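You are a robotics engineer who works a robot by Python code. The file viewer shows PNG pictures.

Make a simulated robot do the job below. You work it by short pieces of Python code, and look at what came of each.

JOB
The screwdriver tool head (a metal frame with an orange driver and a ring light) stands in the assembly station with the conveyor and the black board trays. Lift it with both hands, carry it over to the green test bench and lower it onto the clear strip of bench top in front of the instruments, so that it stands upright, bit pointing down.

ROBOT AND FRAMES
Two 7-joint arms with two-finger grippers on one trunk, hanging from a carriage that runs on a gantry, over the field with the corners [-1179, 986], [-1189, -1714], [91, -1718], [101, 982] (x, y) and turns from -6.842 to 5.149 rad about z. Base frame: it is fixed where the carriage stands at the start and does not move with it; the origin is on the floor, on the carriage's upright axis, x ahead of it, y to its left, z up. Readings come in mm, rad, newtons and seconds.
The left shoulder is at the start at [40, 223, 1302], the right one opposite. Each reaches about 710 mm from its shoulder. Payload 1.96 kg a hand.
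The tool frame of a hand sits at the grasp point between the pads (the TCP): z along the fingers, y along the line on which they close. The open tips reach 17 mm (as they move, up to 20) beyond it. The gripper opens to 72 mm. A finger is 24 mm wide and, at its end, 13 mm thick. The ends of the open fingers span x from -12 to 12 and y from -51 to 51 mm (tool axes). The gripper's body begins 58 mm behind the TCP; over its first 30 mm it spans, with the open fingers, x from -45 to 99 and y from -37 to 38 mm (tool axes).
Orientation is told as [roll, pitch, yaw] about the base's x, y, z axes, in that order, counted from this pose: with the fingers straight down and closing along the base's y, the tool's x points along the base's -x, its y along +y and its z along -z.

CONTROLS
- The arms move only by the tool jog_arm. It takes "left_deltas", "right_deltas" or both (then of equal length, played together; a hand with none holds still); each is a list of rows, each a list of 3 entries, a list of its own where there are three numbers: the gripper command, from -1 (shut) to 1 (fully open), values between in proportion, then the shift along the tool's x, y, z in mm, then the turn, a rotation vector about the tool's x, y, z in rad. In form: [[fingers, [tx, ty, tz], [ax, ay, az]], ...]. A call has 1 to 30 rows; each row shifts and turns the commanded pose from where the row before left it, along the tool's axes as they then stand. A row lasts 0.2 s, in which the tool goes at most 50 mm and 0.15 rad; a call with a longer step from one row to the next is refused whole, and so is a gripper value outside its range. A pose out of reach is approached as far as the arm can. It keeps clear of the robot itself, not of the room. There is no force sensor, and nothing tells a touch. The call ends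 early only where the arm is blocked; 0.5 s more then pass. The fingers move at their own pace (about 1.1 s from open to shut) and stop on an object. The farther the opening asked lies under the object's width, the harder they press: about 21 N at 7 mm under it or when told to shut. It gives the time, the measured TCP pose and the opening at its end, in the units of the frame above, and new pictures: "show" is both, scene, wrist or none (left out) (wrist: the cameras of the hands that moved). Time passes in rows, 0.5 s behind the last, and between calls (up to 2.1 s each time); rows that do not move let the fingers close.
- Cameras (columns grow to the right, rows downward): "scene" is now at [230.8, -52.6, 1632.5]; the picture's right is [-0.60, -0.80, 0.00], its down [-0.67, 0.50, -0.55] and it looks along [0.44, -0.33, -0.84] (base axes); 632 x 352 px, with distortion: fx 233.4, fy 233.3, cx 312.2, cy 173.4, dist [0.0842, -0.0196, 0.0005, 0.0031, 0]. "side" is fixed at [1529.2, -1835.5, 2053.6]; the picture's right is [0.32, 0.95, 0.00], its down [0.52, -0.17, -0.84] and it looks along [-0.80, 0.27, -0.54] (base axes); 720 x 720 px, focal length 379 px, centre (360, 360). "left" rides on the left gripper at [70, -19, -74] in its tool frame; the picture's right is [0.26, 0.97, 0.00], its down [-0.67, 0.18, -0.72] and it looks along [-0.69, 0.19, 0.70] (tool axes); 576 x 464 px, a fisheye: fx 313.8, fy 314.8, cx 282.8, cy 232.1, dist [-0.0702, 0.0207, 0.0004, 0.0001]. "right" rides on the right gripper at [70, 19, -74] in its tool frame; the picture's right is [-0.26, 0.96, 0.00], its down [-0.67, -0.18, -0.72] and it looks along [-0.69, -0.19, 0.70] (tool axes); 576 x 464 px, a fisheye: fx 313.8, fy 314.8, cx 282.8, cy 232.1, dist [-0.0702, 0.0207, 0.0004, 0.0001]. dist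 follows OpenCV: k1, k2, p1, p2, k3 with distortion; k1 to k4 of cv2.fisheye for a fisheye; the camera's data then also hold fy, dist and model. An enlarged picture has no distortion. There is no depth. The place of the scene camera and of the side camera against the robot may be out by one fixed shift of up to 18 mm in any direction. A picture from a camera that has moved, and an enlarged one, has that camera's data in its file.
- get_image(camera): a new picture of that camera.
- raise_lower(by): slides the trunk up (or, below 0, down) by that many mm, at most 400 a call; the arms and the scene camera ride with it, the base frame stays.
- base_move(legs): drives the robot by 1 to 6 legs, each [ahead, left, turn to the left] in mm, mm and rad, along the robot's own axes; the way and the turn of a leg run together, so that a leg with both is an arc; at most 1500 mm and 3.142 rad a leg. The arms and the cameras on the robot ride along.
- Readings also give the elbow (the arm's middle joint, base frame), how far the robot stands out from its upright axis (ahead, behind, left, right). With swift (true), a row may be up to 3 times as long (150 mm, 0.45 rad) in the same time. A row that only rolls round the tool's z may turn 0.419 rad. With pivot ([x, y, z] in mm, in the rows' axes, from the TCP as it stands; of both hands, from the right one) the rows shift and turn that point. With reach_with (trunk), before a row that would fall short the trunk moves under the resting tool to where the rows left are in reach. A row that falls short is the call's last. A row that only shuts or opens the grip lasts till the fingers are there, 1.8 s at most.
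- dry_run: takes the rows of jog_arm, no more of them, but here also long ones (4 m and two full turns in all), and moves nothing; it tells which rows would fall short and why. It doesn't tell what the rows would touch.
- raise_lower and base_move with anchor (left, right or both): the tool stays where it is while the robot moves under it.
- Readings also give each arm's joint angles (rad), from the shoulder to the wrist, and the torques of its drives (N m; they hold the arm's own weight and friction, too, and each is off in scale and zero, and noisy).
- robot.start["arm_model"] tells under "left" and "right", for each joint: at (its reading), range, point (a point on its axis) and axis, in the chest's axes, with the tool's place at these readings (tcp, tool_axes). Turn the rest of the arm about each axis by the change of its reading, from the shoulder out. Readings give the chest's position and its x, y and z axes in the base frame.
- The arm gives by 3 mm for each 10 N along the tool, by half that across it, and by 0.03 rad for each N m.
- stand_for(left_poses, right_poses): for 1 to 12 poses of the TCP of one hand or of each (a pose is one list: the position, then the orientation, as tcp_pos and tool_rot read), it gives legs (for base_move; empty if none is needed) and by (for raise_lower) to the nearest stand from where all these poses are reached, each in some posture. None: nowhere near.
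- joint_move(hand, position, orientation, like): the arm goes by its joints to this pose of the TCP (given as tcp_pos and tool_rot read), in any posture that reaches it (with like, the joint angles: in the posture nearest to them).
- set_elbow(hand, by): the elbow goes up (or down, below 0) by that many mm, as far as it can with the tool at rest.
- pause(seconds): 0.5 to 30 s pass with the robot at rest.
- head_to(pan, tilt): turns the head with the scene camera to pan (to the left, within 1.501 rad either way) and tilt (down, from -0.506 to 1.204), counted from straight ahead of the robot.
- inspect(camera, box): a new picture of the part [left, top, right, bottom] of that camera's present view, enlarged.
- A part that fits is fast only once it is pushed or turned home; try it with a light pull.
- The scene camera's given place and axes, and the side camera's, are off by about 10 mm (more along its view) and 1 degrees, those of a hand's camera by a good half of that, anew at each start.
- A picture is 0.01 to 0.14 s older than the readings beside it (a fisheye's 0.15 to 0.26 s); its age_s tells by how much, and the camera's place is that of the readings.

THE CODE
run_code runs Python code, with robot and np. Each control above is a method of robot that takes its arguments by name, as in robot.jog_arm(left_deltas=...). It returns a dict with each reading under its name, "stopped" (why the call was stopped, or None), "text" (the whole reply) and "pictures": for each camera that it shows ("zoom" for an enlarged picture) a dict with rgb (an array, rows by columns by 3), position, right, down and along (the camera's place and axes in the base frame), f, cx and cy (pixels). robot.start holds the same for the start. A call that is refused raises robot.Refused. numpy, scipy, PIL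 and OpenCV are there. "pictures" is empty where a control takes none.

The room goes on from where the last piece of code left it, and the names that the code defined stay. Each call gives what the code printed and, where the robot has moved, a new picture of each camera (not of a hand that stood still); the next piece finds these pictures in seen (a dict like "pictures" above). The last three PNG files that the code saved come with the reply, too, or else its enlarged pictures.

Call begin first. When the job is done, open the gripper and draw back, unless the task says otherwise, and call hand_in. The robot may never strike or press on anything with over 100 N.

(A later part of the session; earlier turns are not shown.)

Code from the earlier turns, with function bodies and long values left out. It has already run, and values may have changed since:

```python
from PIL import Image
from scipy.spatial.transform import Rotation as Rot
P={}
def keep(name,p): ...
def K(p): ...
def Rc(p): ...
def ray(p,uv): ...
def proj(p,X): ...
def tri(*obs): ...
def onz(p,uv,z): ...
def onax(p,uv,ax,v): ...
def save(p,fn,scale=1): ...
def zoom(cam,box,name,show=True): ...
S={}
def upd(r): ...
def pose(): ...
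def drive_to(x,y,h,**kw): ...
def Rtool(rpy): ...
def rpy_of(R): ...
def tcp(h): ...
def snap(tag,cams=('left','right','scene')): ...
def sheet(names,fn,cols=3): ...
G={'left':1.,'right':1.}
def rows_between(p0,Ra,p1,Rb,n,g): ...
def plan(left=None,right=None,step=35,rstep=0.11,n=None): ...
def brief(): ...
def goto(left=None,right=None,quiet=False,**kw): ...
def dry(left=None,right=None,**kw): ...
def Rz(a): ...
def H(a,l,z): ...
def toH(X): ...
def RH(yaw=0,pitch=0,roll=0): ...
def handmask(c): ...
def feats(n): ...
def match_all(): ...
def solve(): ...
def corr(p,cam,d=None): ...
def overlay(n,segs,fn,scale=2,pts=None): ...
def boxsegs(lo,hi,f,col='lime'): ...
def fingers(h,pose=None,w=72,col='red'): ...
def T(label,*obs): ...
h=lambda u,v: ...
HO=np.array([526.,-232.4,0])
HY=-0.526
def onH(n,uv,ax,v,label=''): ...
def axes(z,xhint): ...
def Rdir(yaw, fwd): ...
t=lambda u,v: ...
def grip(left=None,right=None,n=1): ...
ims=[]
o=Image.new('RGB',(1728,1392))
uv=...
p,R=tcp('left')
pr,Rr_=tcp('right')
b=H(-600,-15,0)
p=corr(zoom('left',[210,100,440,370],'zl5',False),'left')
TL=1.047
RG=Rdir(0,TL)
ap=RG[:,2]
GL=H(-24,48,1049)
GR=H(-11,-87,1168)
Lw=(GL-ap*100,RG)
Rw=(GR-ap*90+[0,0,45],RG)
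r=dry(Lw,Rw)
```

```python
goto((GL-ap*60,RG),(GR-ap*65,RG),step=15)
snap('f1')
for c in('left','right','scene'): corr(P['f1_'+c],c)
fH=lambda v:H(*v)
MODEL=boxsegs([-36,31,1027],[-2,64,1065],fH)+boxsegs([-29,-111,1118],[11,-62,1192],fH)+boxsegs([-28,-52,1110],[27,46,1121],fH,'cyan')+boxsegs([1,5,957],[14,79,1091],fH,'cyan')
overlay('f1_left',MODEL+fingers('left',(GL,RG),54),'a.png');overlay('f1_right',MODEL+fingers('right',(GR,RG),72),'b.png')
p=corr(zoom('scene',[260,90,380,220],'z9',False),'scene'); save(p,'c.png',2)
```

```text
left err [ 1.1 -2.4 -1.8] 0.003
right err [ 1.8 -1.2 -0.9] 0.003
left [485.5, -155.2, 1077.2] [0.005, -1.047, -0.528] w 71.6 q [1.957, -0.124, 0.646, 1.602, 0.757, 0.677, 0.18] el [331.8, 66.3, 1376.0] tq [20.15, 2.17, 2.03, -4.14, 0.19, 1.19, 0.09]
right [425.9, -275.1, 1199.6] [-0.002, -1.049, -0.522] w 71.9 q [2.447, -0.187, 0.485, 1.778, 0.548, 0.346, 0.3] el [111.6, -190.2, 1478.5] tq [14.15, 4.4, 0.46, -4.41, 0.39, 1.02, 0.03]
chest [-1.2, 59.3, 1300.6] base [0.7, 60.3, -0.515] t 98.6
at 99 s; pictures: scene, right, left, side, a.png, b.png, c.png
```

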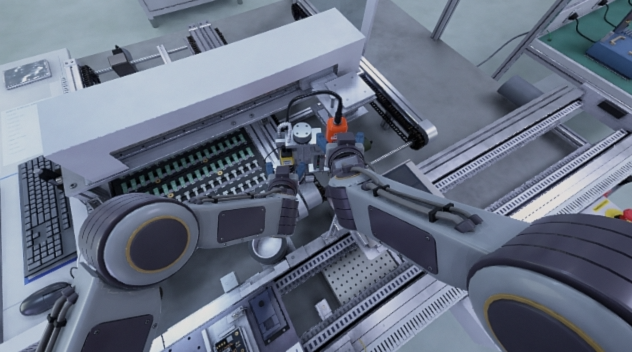

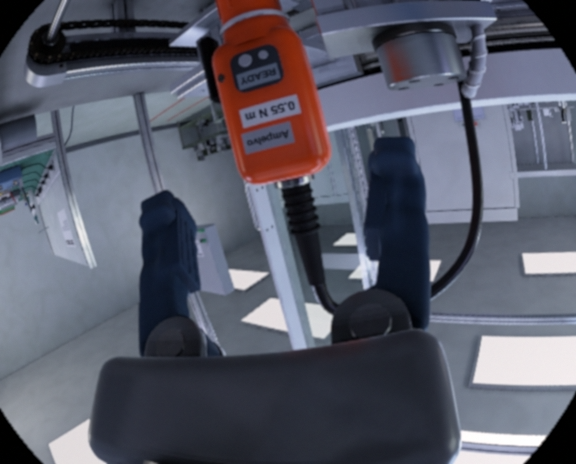

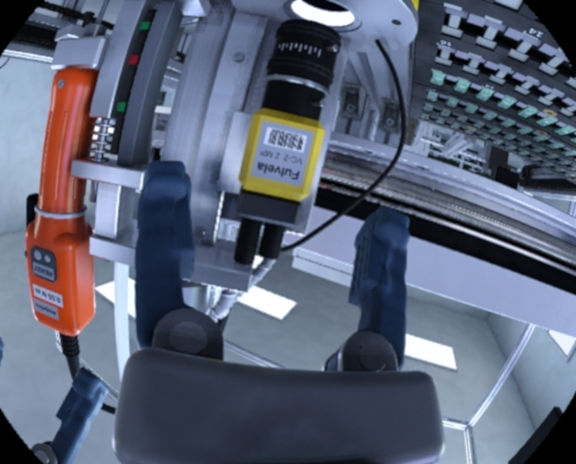

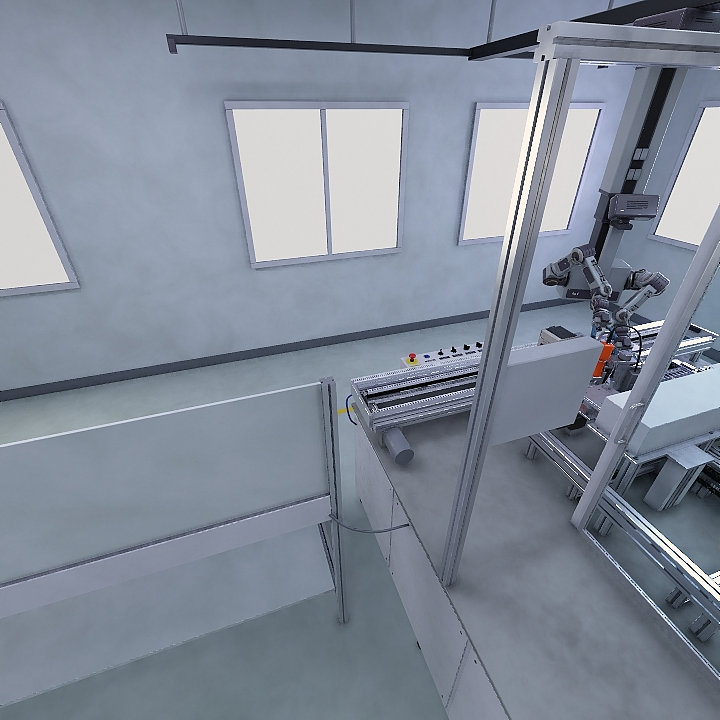

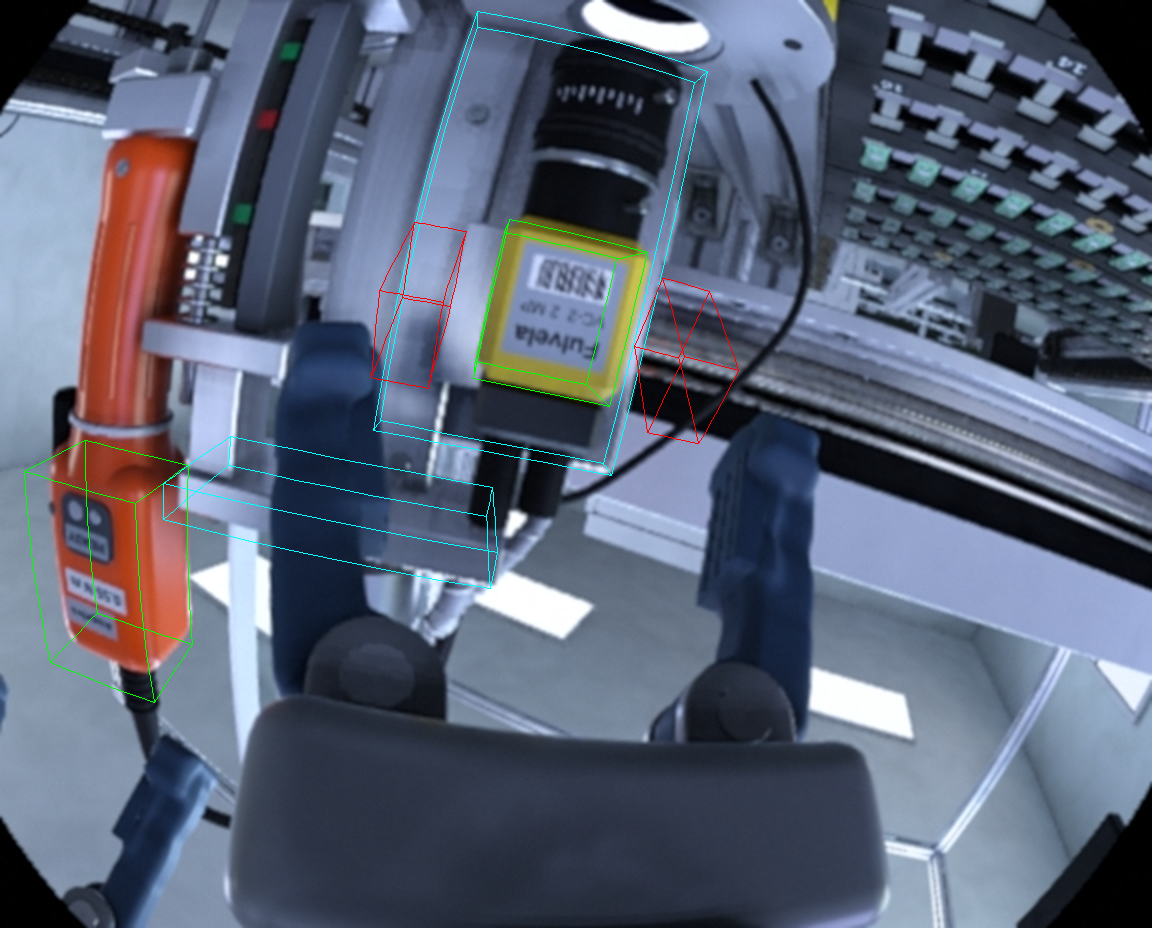

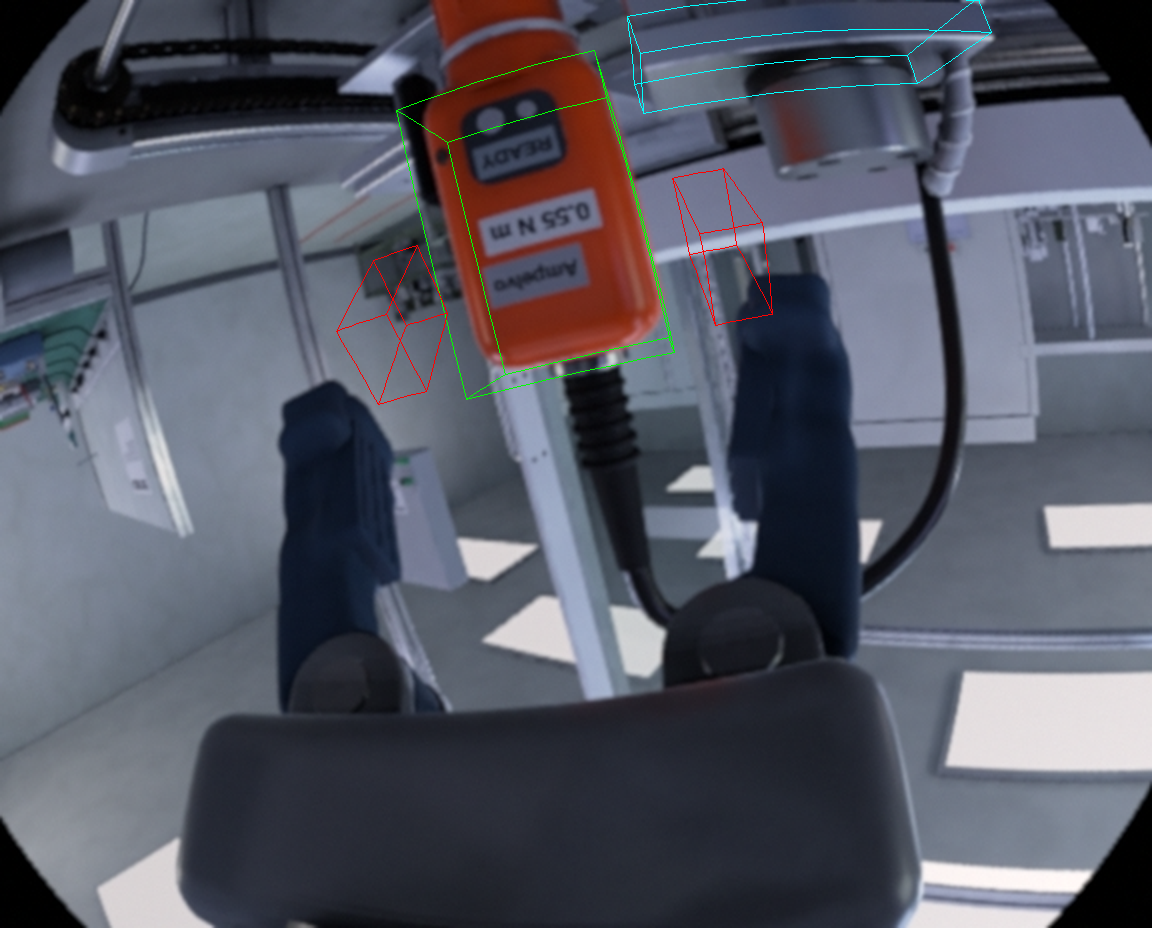

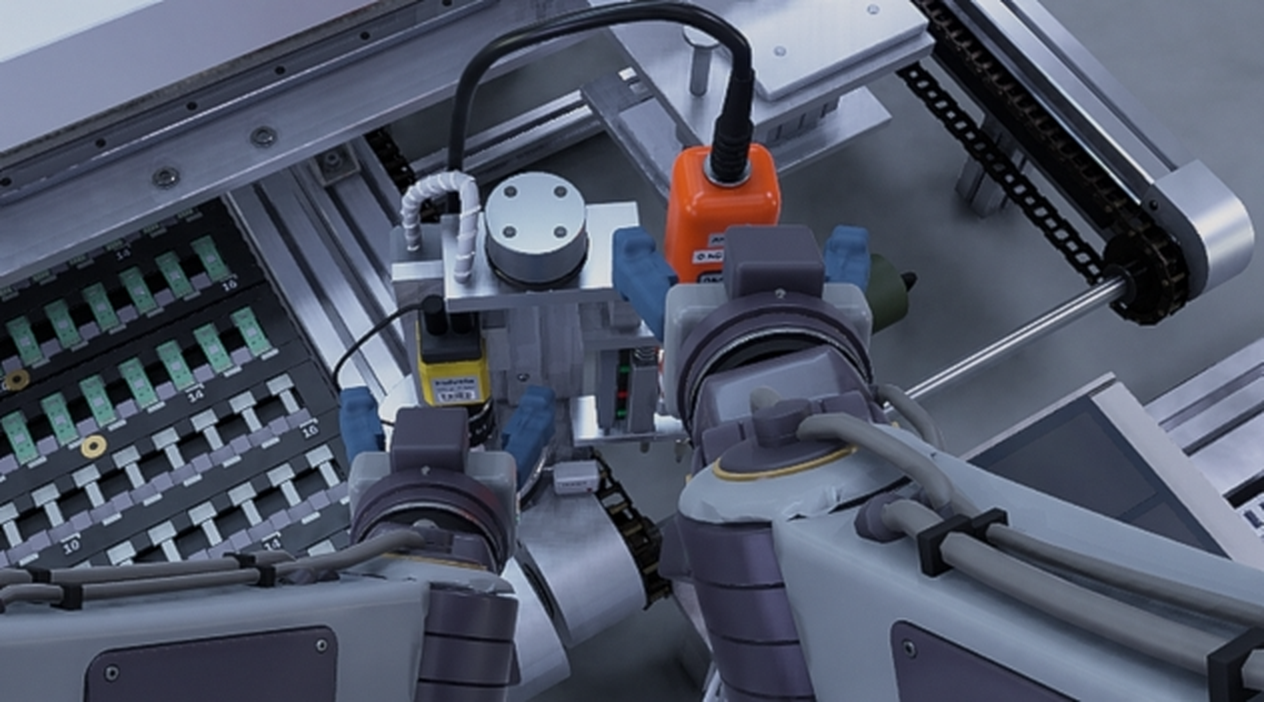

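```python
p=corr(zoom('left',[190,80,350,240],'zl6',False),'left'); save(p,'a.png',2)
T('block bot corner',('f1_left',h(467,226)),('zl5',h(603,468)),('zl4',h(714,991)))
T('cam bot R',('f1_left',h(516,219)),('zl5',h(638,433)),('zl4',h(762,968)))
T('drv label',('f1_right',h(541,222)),('f1_left',h(95,591)),('zl5',h(242,832)))
T('drv btn',('f1_right',h(490,118)),('f1_left',h(76,510)),('zl5',h(240,744)),('z4',t(376,597)))
T('drv btn2',('f1_right',h(526,108)),('f1_left',h(95,516)),('zl5',h(264,745)),('z4',t(409,600)))
```

```text
block bot corner [ 525.7 -209.  1028.1] H [ -12.    20.1 1028.1] res [0.8 0.8 1.4]
cam bot R [ 517.5 -189.2 1025.5] H [ -29.    33.1 1025.5] res [0.5 1.1 0.8]
drv label [ 462.4 -293.6 1156.3] H [ -24.3  -84.9 1156.3] res [0.3 0.2 0.5]
drv btn [ 457.6 -296.  1127.5] H [ -27.3  -89.3 1127.5] res [0.6 1.1 1.7 2.1]
drv btn2 [ 461.6 -288.  1127.5] H [ -27.7  -80.4 1127.5] res [0.9 1.1 1.7 2.2]
at 99 s; pictures: a.png
```

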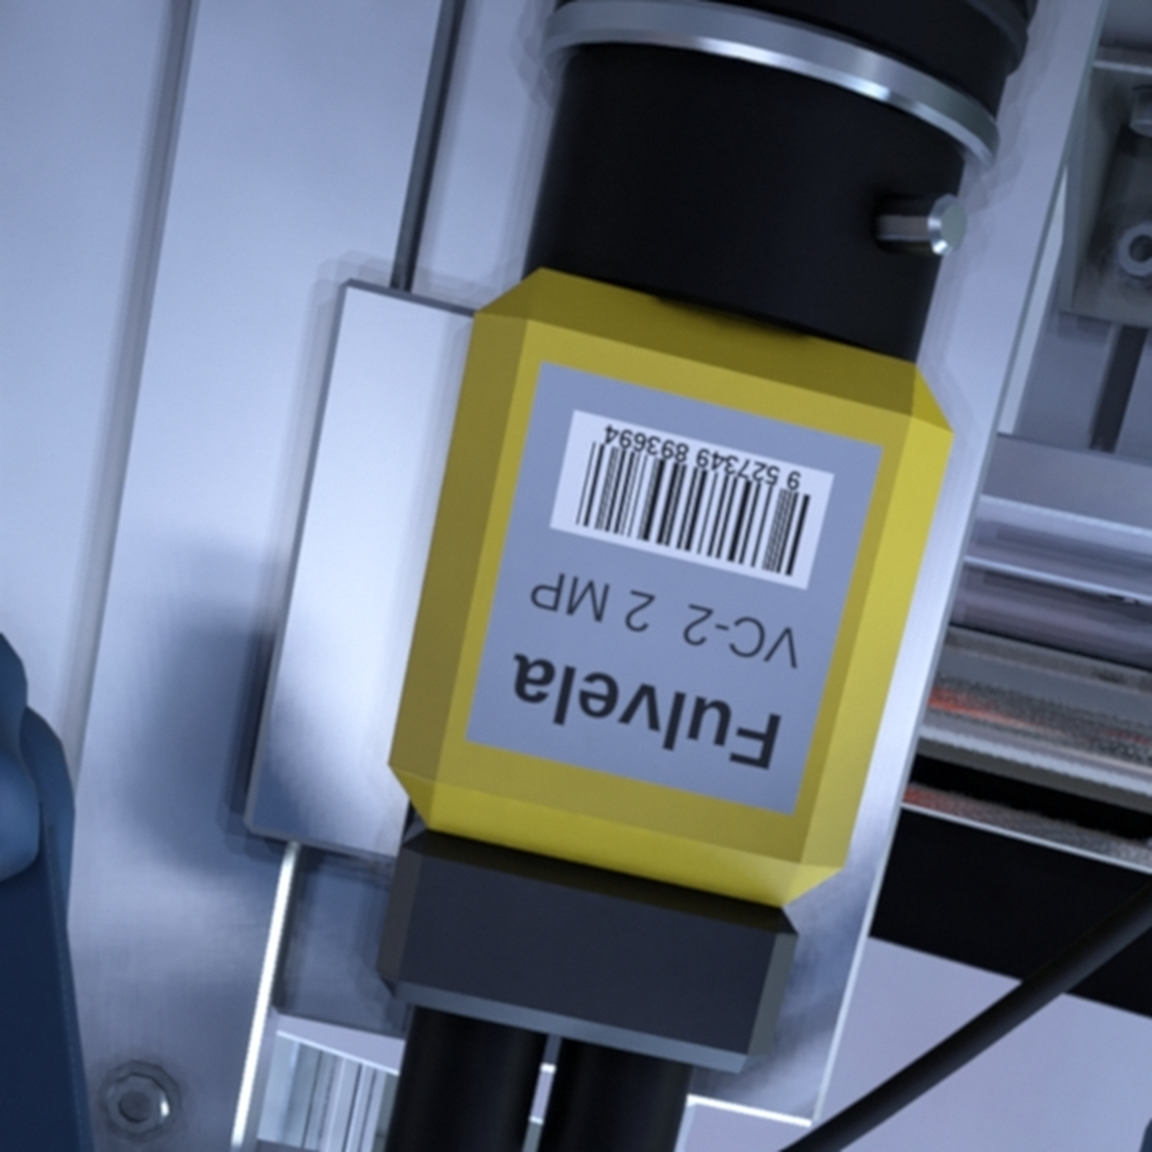

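```python
T('block bot corner',('zl6',h(346,284)),('z6',(233,252)),('zl4',h(714,991)))
T('block top corner',('zl6',h(247,826)),('z6',(196,313)),('zl5',h(598,597)))
T('cam face corner',('zl6',h(527,321)),('z6',(283,249)),('zl4',h(757,988)))
T('cam face corner L',('zl6',h(913,414)),('zl3',h(612,931)))
GL=H(-35,47.5,1052); GR=H(-10,-85,1168)
G['left']=0.5
goto((GL-ap*15,RG),(GR-ap*15,RG),step=10)
snap('f2')
for c in('left','right','scene'): corr(P['f2_'+c],c)
MODEL=boxsegs([-36,31,1027],[-2,64,1065],fH)+boxsegs([-27,-107,1118],[11,-63,1192],fH)+boxsegs([-11,20,1028],[0,32,1070],fH,'cyan')
overlay('f2_left',MODEL+fingers('left',None,54),'a.png');overlay('f2_right',MODEL+fingers('right',None,72),'b.png')
p=corr(zoom('scene',[270,110,360,190],'z10',False),'scene'); save(p,'c.png',2)
```

```text
block bot corner [ 526.  -211.3 1027.1] H [ -10.6   18.3 1027.1] res [2.8 3.1 0.4]
block top corner [ 530.1 -211.4 1071.7] H [  -6.9   20.2 1071.7] res [0.5 0.4 0.4]
cam face corner [ 514.5 -187.4 1029.1] H [ -32.5   33.2 1029.1] res [1.4 0.9 0.5]
cam face corner L [ 526.6 -160.7 1027.8] H [ -35.5   62.3 1027.8] res [0.7 0.7]
left err [-0.6  0.5 -0. ] 0.004
right err [-2.7 -1.1 -1.1] 0.007
left [507.7, -166.7, 1059.5] [0.006, -1.047, -0.529] w 53.4 q [1.883, -0.145, 0.585, 1.452, 0.653, 0.634, 0.094] el [336.2, 62.2, 1356.1] tq [21.68, 1.91, 1.5, -4.53, 0.1, 1.25, 0.09]
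right [460.7, -295.5, 1174.4] [0.013, -1.045, -0.536] w 71.9 q [2.276, -0.208, 0.408, 1.55, 0.48, 0.314, 0.218] el [136.6, -202.3, 1445.4] tq [15.96, 3.66, 0.33, -4.94, 0.22, 1.1, 0.01]
chest [-1.2, 59.2, 1300.6] base [0.7, 60.3, -0.515] t 100.0
at 100 s; pictures: scene, right, left, side, a.png, b.png, c.png
```

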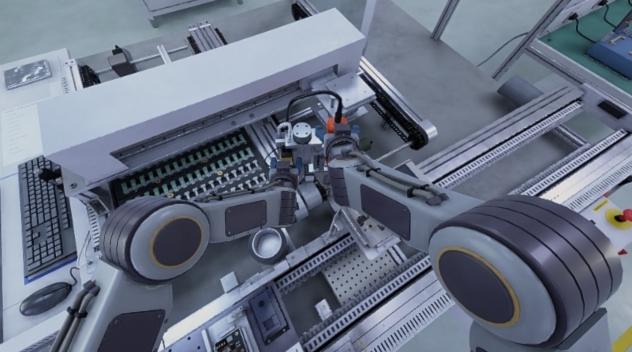

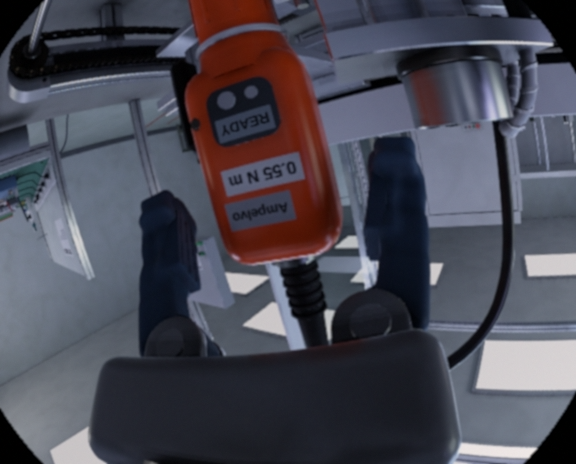

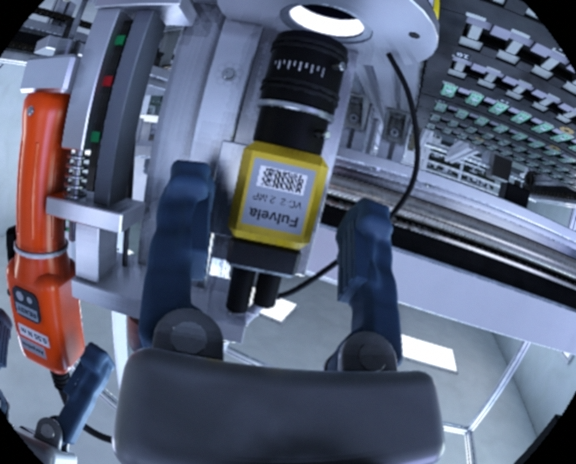

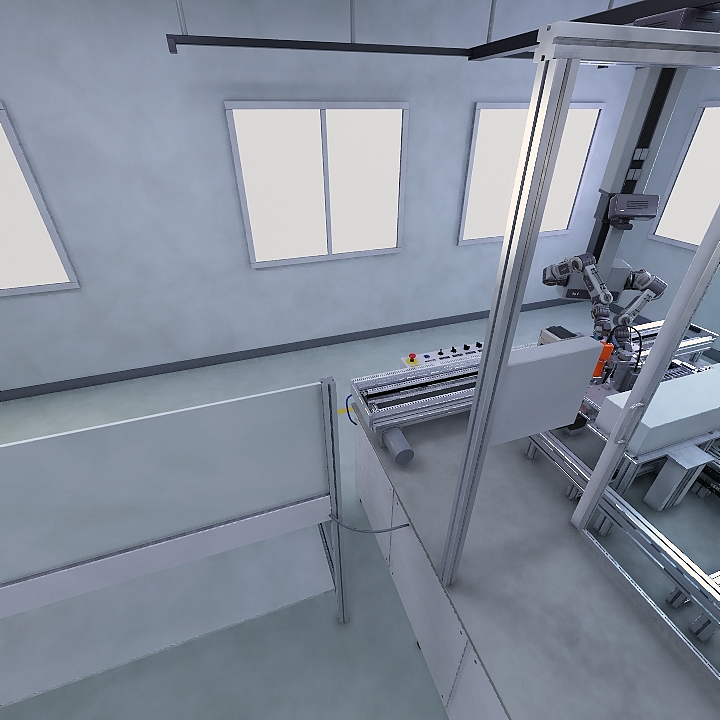

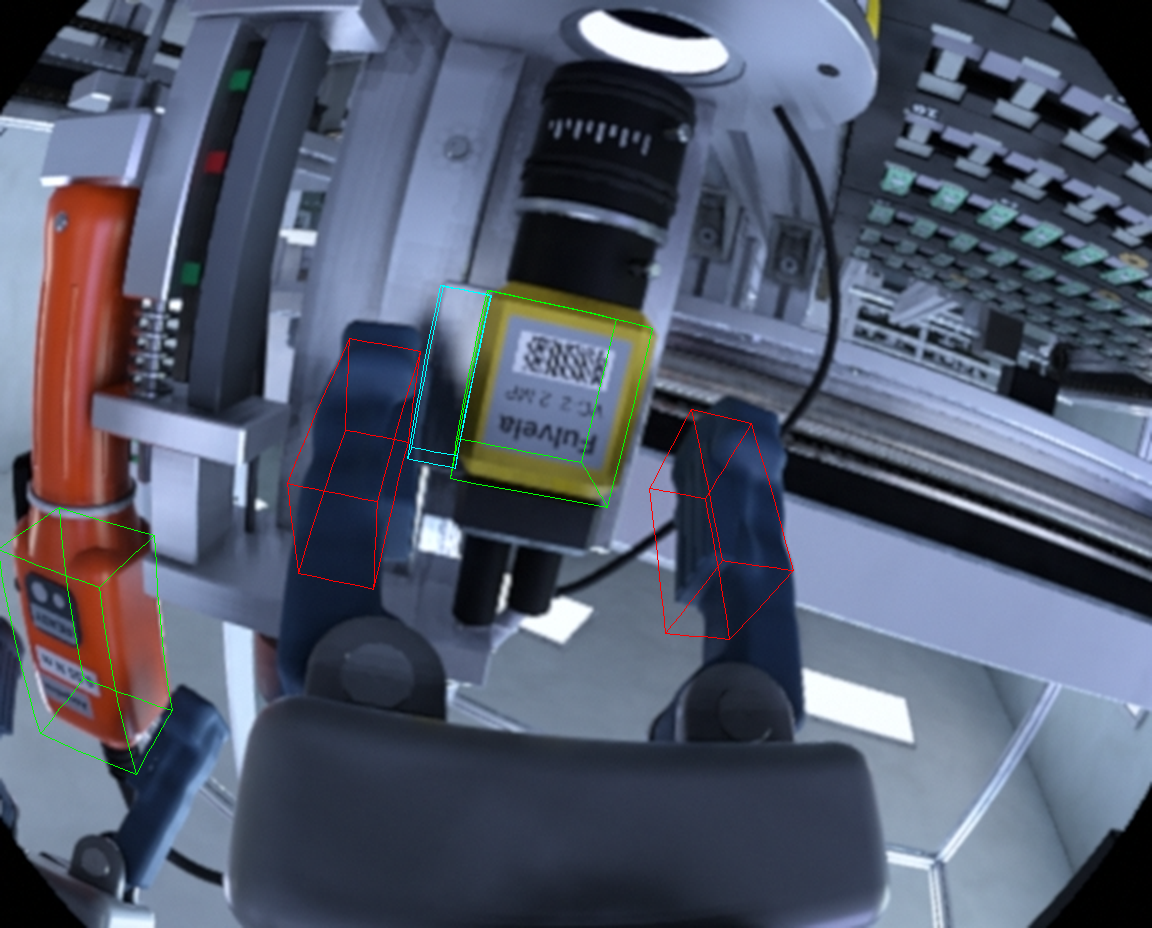

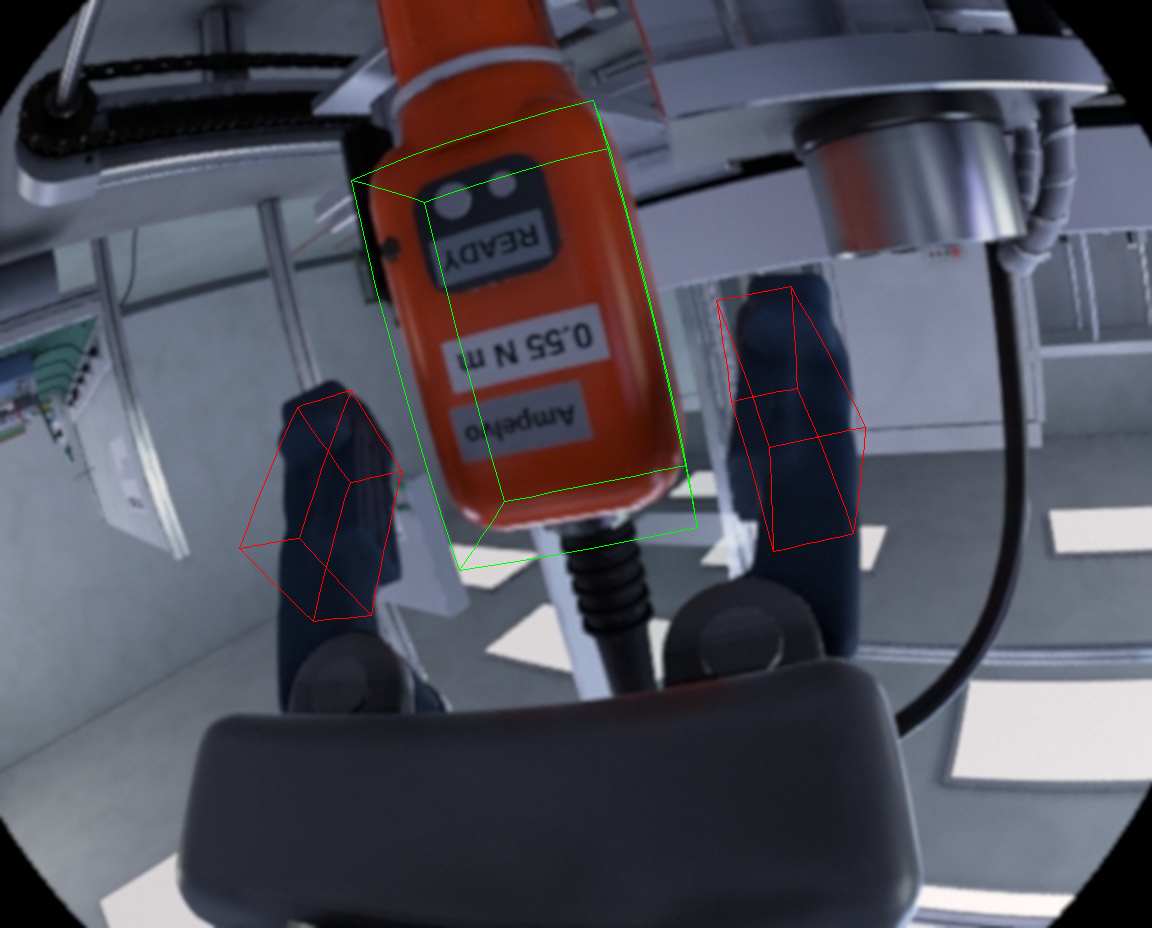

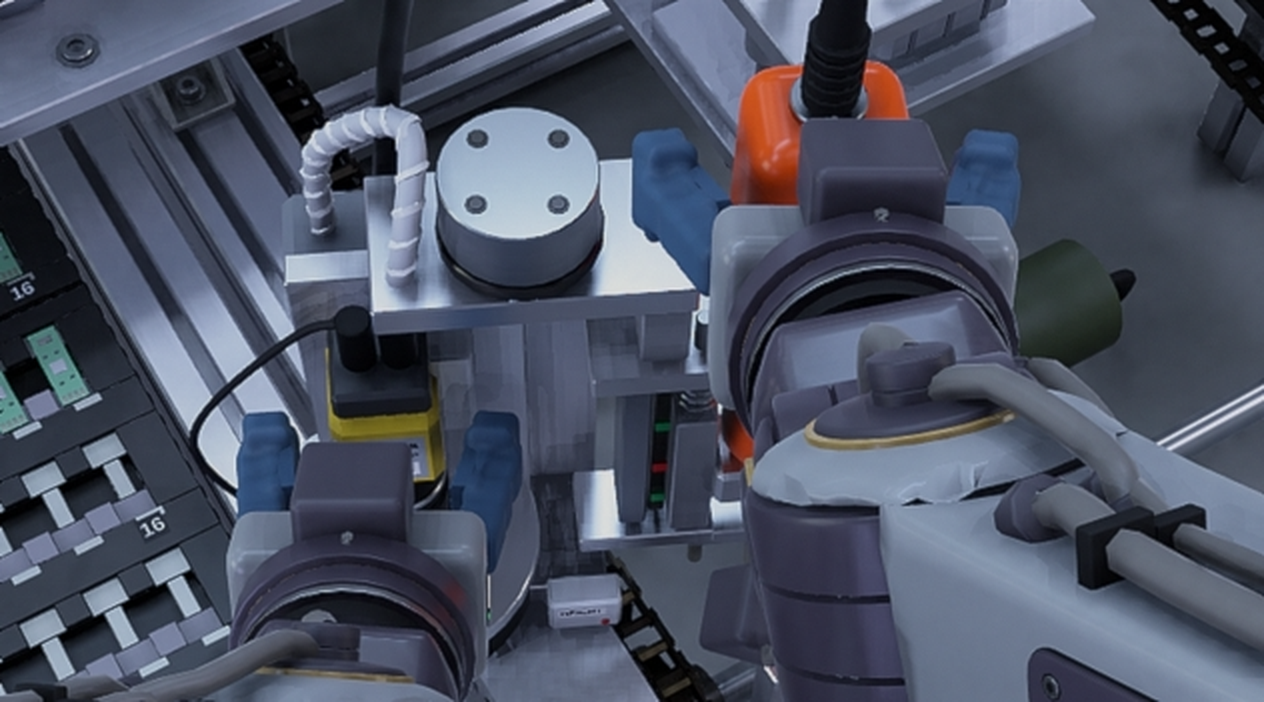

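```python
GL=H(-32,47,1053); GR=H(-10,-86,1167)
G['left']=0.3; G['right']=0.65
goto((GL,RG),(GR,RG),step=5)
def torq(n=6):
    a=[]
    for i in range(n):
        upd(robot.pause(seconds=0.5)); a.append(S['left_joint torques']+S['right_joint torques'])
    return np.mean(a,0).reshape(2,7)
TQ0=torq(); print(TQ0)
print(toH(tcp('left')[0]),toH(tcp('right')[0]))
snap('f3')
for c in('left','right','scene'): corr(P['f3_'+c],c)
overlay('f3_left',MODEL,'a.png');overlay('f3_right',MODEL,'b.png')
p=corr(zoom('scene',[270,110,360,190],'z11',False),'scene'); save(p,'c.png',2)
```

```text
left err [-2.2  1.2  0.1] 0.012
right err [-0.5 -1.5  1.2] 0.005
left [519.7, -174.5, 1053.1] [-0.015, -1.048, -0.522] w 46.7 q [1.845, -0.152, 0.548, 1.36, 0.574, 0.593, 0.038] el [335.2, 62.6, 1350.8] tq [20.76, 1.99, 0.98, -6.64, 0.15, 1.13, 0.05]
right [473.7, -303.3, 1168.2] [-0.008, -1.044, -0.521] w 59.7 q [2.203, -0.176, 0.442, 1.457, 0.504, 0.305, 0.134] el [143.1, -216.0, 1430.1] tq [15.92, 1.44, 2.41, -4.66, -0.62, 1.07, 0.05]
chest [-1.4, 58.6, 1300.5] base [0.6, 60.3, -0.515] t 101.3
[[21.53   2.15   1.168 -6.108  0.265  1.173  0.092]
 [16.008  1.353  2.225 -4.808 -0.62   0.927  0.013]]
[ -34.382   46.874 1052.9  ] [  -9.633  -87.575 1168.2  ]
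at 104 s; pictures: scene, right, left, side, a.png, b.png, c.png
```

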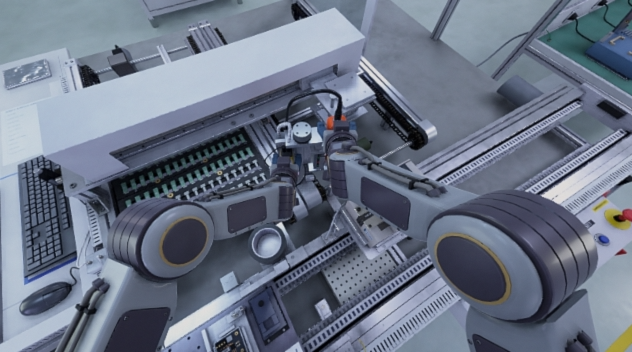

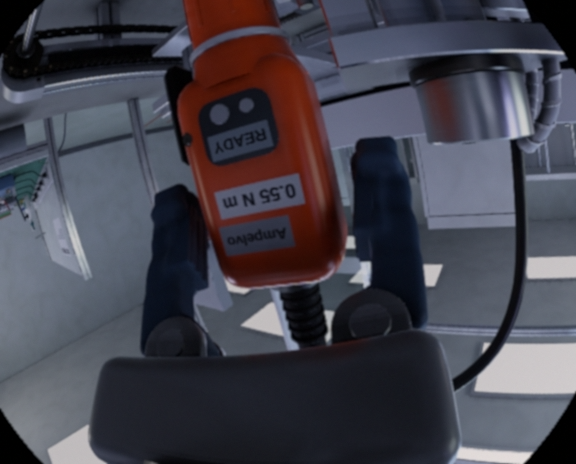

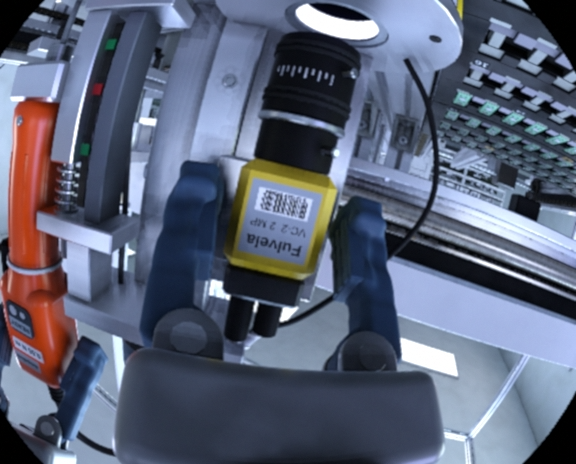

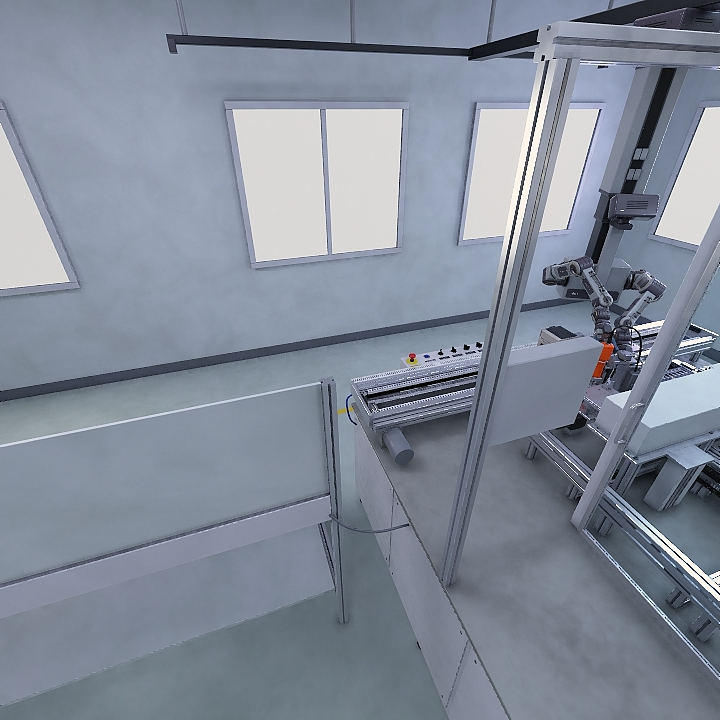

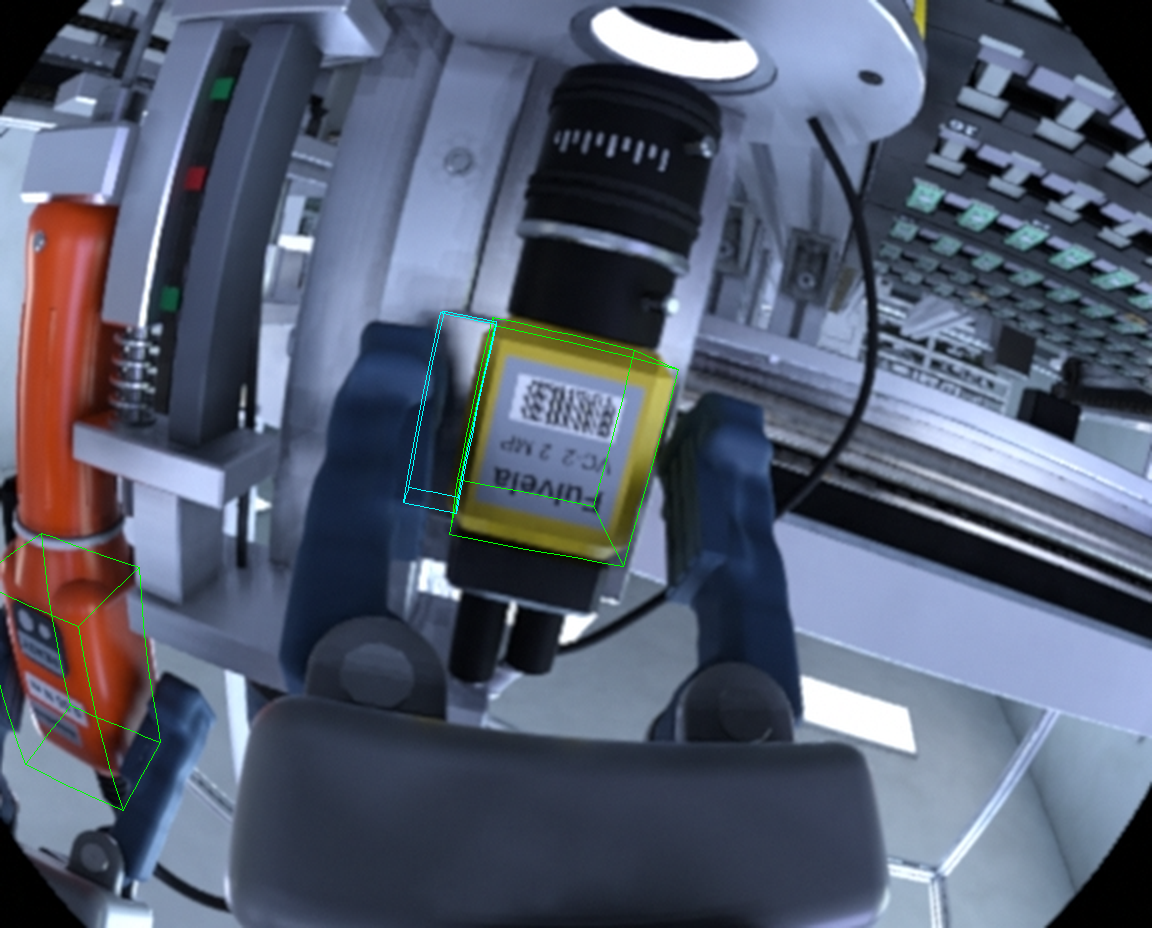

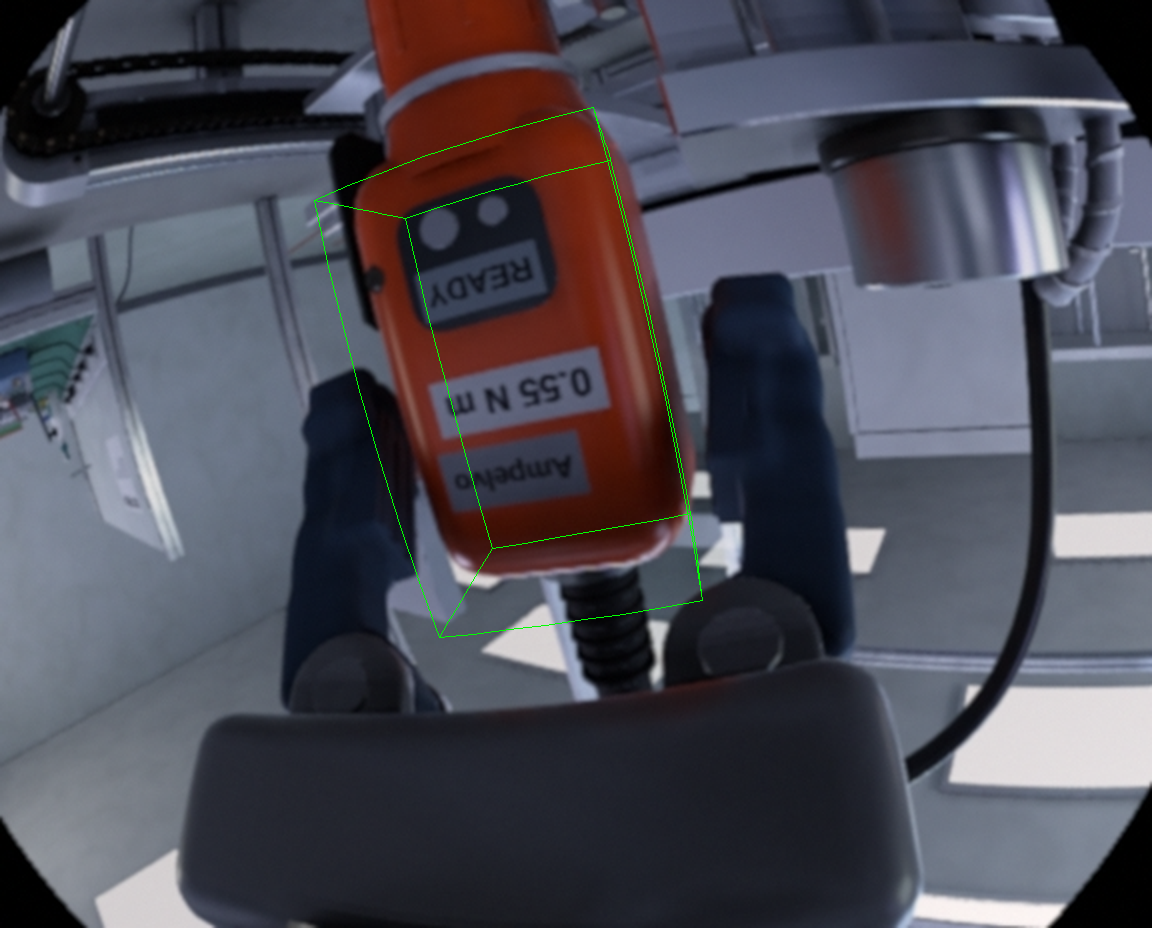

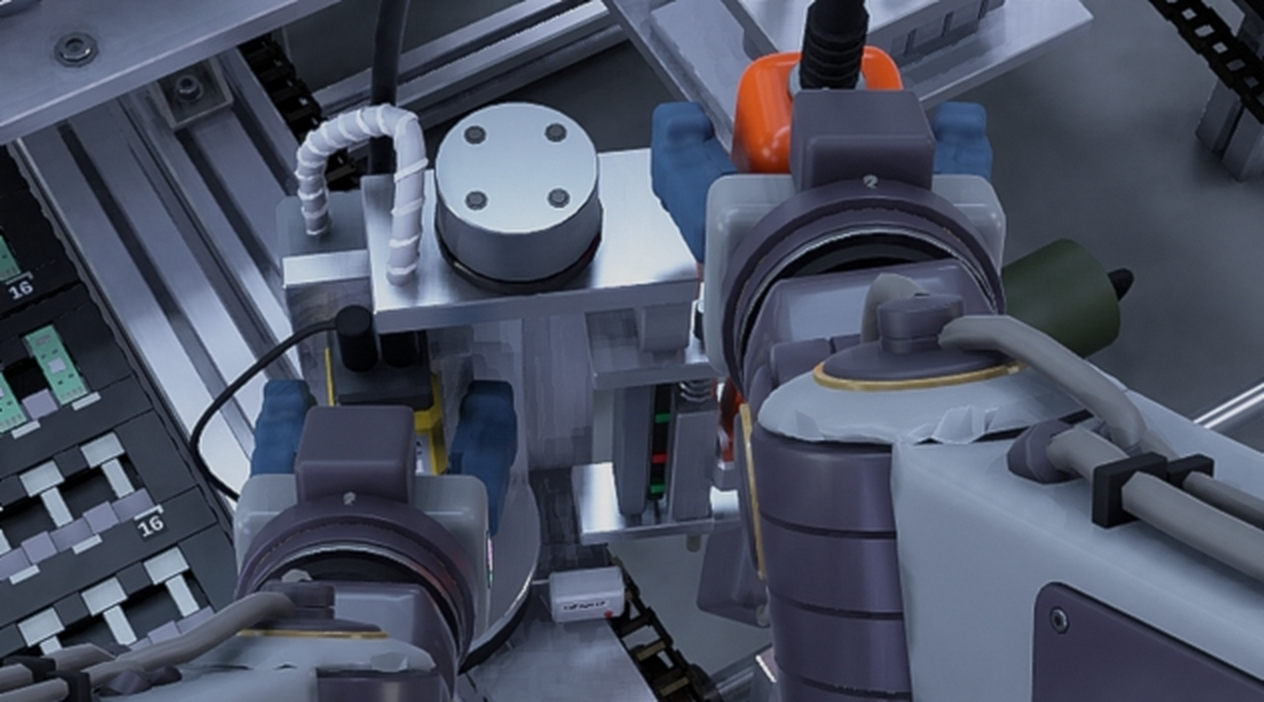

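```python
A=np.array([onz('z10',h(*uv),1148.7) for uv in[(478,138),(558,138),(477,204),(558,204)]])
B=np.array([onz('z11',h(*uv),1148.7) for uv in[(475,134),(556,132),(477,200),(559,198)]])
ya=lambda X:np.arctan2(*((X[0]+X[2]-X[1]-X[3])[[1,0]]))
print(A.mean(0),B.mean(0),ya(B)-ya(A), toH(A.mean(0)),toH(B.mean(0)))
dy=ya(B)-ya(A)
HO=HO+np.r_[(B.mean(0)-A.mean(0))[:2],0]; HY=HY+dy
RG=Rdir(0,TL); ap=RG[:,2]
print(toH(tcp('left')[0]),toH(tcp('right')[0]))
pl=tcp('left')[0]-Rz(HY)@[1.5,0,0]
goto((pl,RG),(H(-11,-86,1167),RG),n=3)
print(toH(tcp('left')[0]),toH(tcp('right')[0]))
TQ0=torq(); print(TQ0)
```

```text
[ 526.318 -232.832 1148.7  ] [ 527.637 -233.965 1148.7  ] 0.030988542551928955 [   0.492   -0.214 1148.7  ] [   2.201   -0.532 1148.7  ]
[ -34.612   48.287 1052.9  ] [ -14.041  -86.864 1168.2  ]
left err [ 1.3 -2.4  0.9] 0.004
right err [ 0.  -0.8  0. ] 0.008
left [519.8, -176.3, 1053.8] [-0.001, -1.048, -0.49] w 46.1 q [1.827, -0.169, 0.578, 1.33, 0.656, 0.586, 0.079] el [334.9, 54.5, 1340.8] tq [21.05, 1.17, 2.21, -5.65, 0.22, 1.14, 0.14]
right [476.8, -304.8, 1167.0] [-0.008, -1.044, -0.494] w 59.7 q [2.196, -0.168, 0.429, 1.445, 0.466, 0.305, 0.103] el [143.5, -214.3, 1430.7] tq [15.42, 0.45, 2.97, -5.17, -0.85, 0.99, 0.06]
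chest [-1.2, 58.3, 1300.4] base [0.7, 60.3, -0.515] t 105.4
[ -33.805   46.791 1053.8  ] [ -10.6    -86.711 1167.   ]
[[21.537  1.555  1.612 -5.21   0.13   1.117  0.078]
 [15.973  0.673  2.855 -4.757 -0.923  0.93  -0.003]]
at 108 s; pictures: scene, right, side
```

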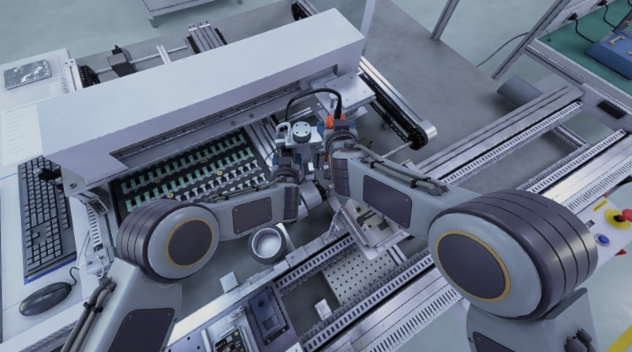

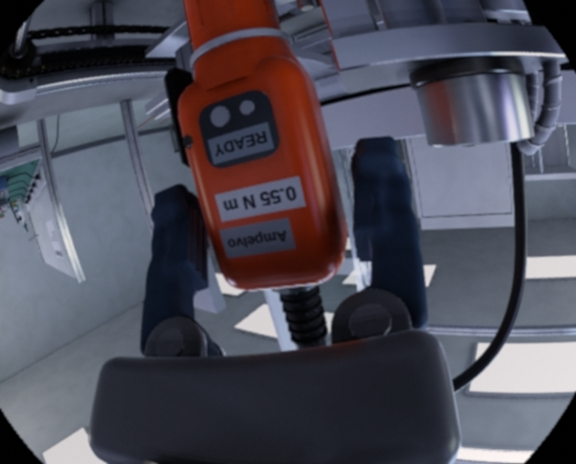

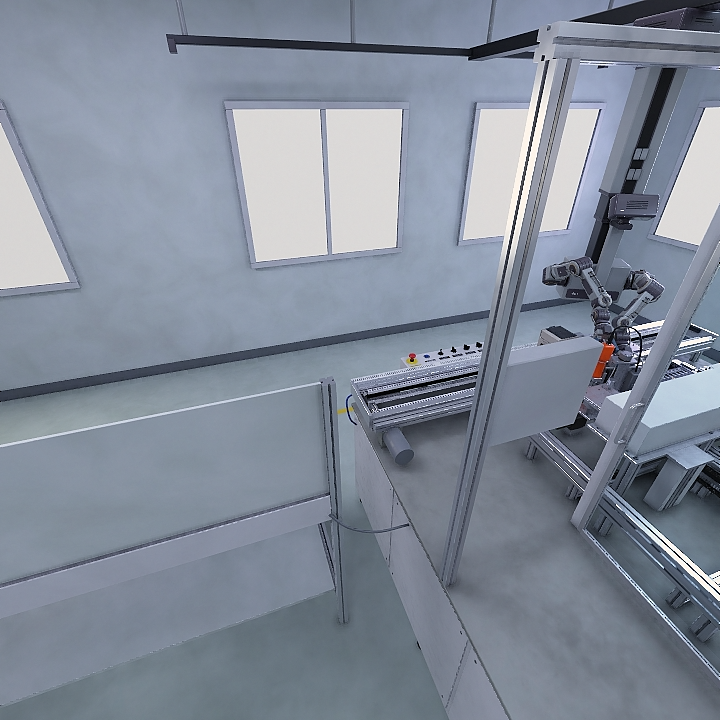

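```python
AM=robot.start['arm_model']
def fk(hd,q):
    m=AM[hd]; R=np.eye(3); t=np.zeros(3); pts=[];axs=[]
    for i in range(7):
        p=R@np.array(m['point'][i])+t; a=R@np.array(m['axis'][i]); pts.append(p);axs.append(a)
        Q=Rot.from_rotvec(a*(q[i]-m['at'][i])).as_matrix(); R=Q@R; t=Q@(t-p)+p
    return R@np.array(m['tcp'])+t,R@np.array(m['tool_axes']).T,np.array(pts),np.array(axs)
def jac(hd):
    p,R,pts,axs=fk(hd,S[hd+'_joint angles'])
    return np.c_[np.cross(axs,(p-pts)/1000),axs]   # 7x6, chest axes
def force(hd,dtq,full=False):
    J=jac(hd); w=1/np.array([1,1,.6,.6,.2,.2,.1]); 
    if not full: J=J[:,:3]
    F=np.linalg.lstsq(J*w[:,None],-np.array(dtq)*w,rcond=None)[0]
    return F.round(2),(J@F+dtq).round(2)
print(force('right',TQ0[1]-[16.3,3.66,0.33,-4.94,0.22,1.1,0.01]),force('right',TQ0[1]-[16.3,3.66,0.33,-4.94,0.22,1.1,0.01],True))
print(force('left',TQ0[0]-[21.9,1.91,1.5,-4.6,0.1,1.2,0.09]))
p=corr(zoom('right',[130,50,430,350],'zr3',False),'right'); 
def bright(p,fn,s=2,g=0.6): Image.fromarray((255*(p['rgb']/255.)**g).astype(np.uint8)).resize((p['rgb'].shape[1]*s,p['rgb'].shape[0]*s),Image.LANCZOS).save(fn)
bright(p,'a.png')
p=corr(zoom('side',[590,300,660,370],'z12',False),'scene'); save(p,'b.png',1.5)
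p=corr(zoom('left',[0,250,160,460],'zl7',False),'left'); bright(p,'c.png',2,0.7)
```

```text
(array([ 2.62, -5.03, -0.17]), array([-0.07, -0.81,  0.09, -0.37,  0.07, -0.07, -0.01])) (array([-0.17, -7.93,  0.57,  0.4 , -0.16,  0.66]), array([ 0.13, -0.31, -0.15,  0.01, -0.01, -0.01,  0.  ]))
(array([-1.67,  0.16,  1.1 ]), array([-0.2 , -0.51,  0.27, -0.41,  0.08, -0.07, -0.01]))
at 108 s; pictures: a.png, b.png, c.png
```

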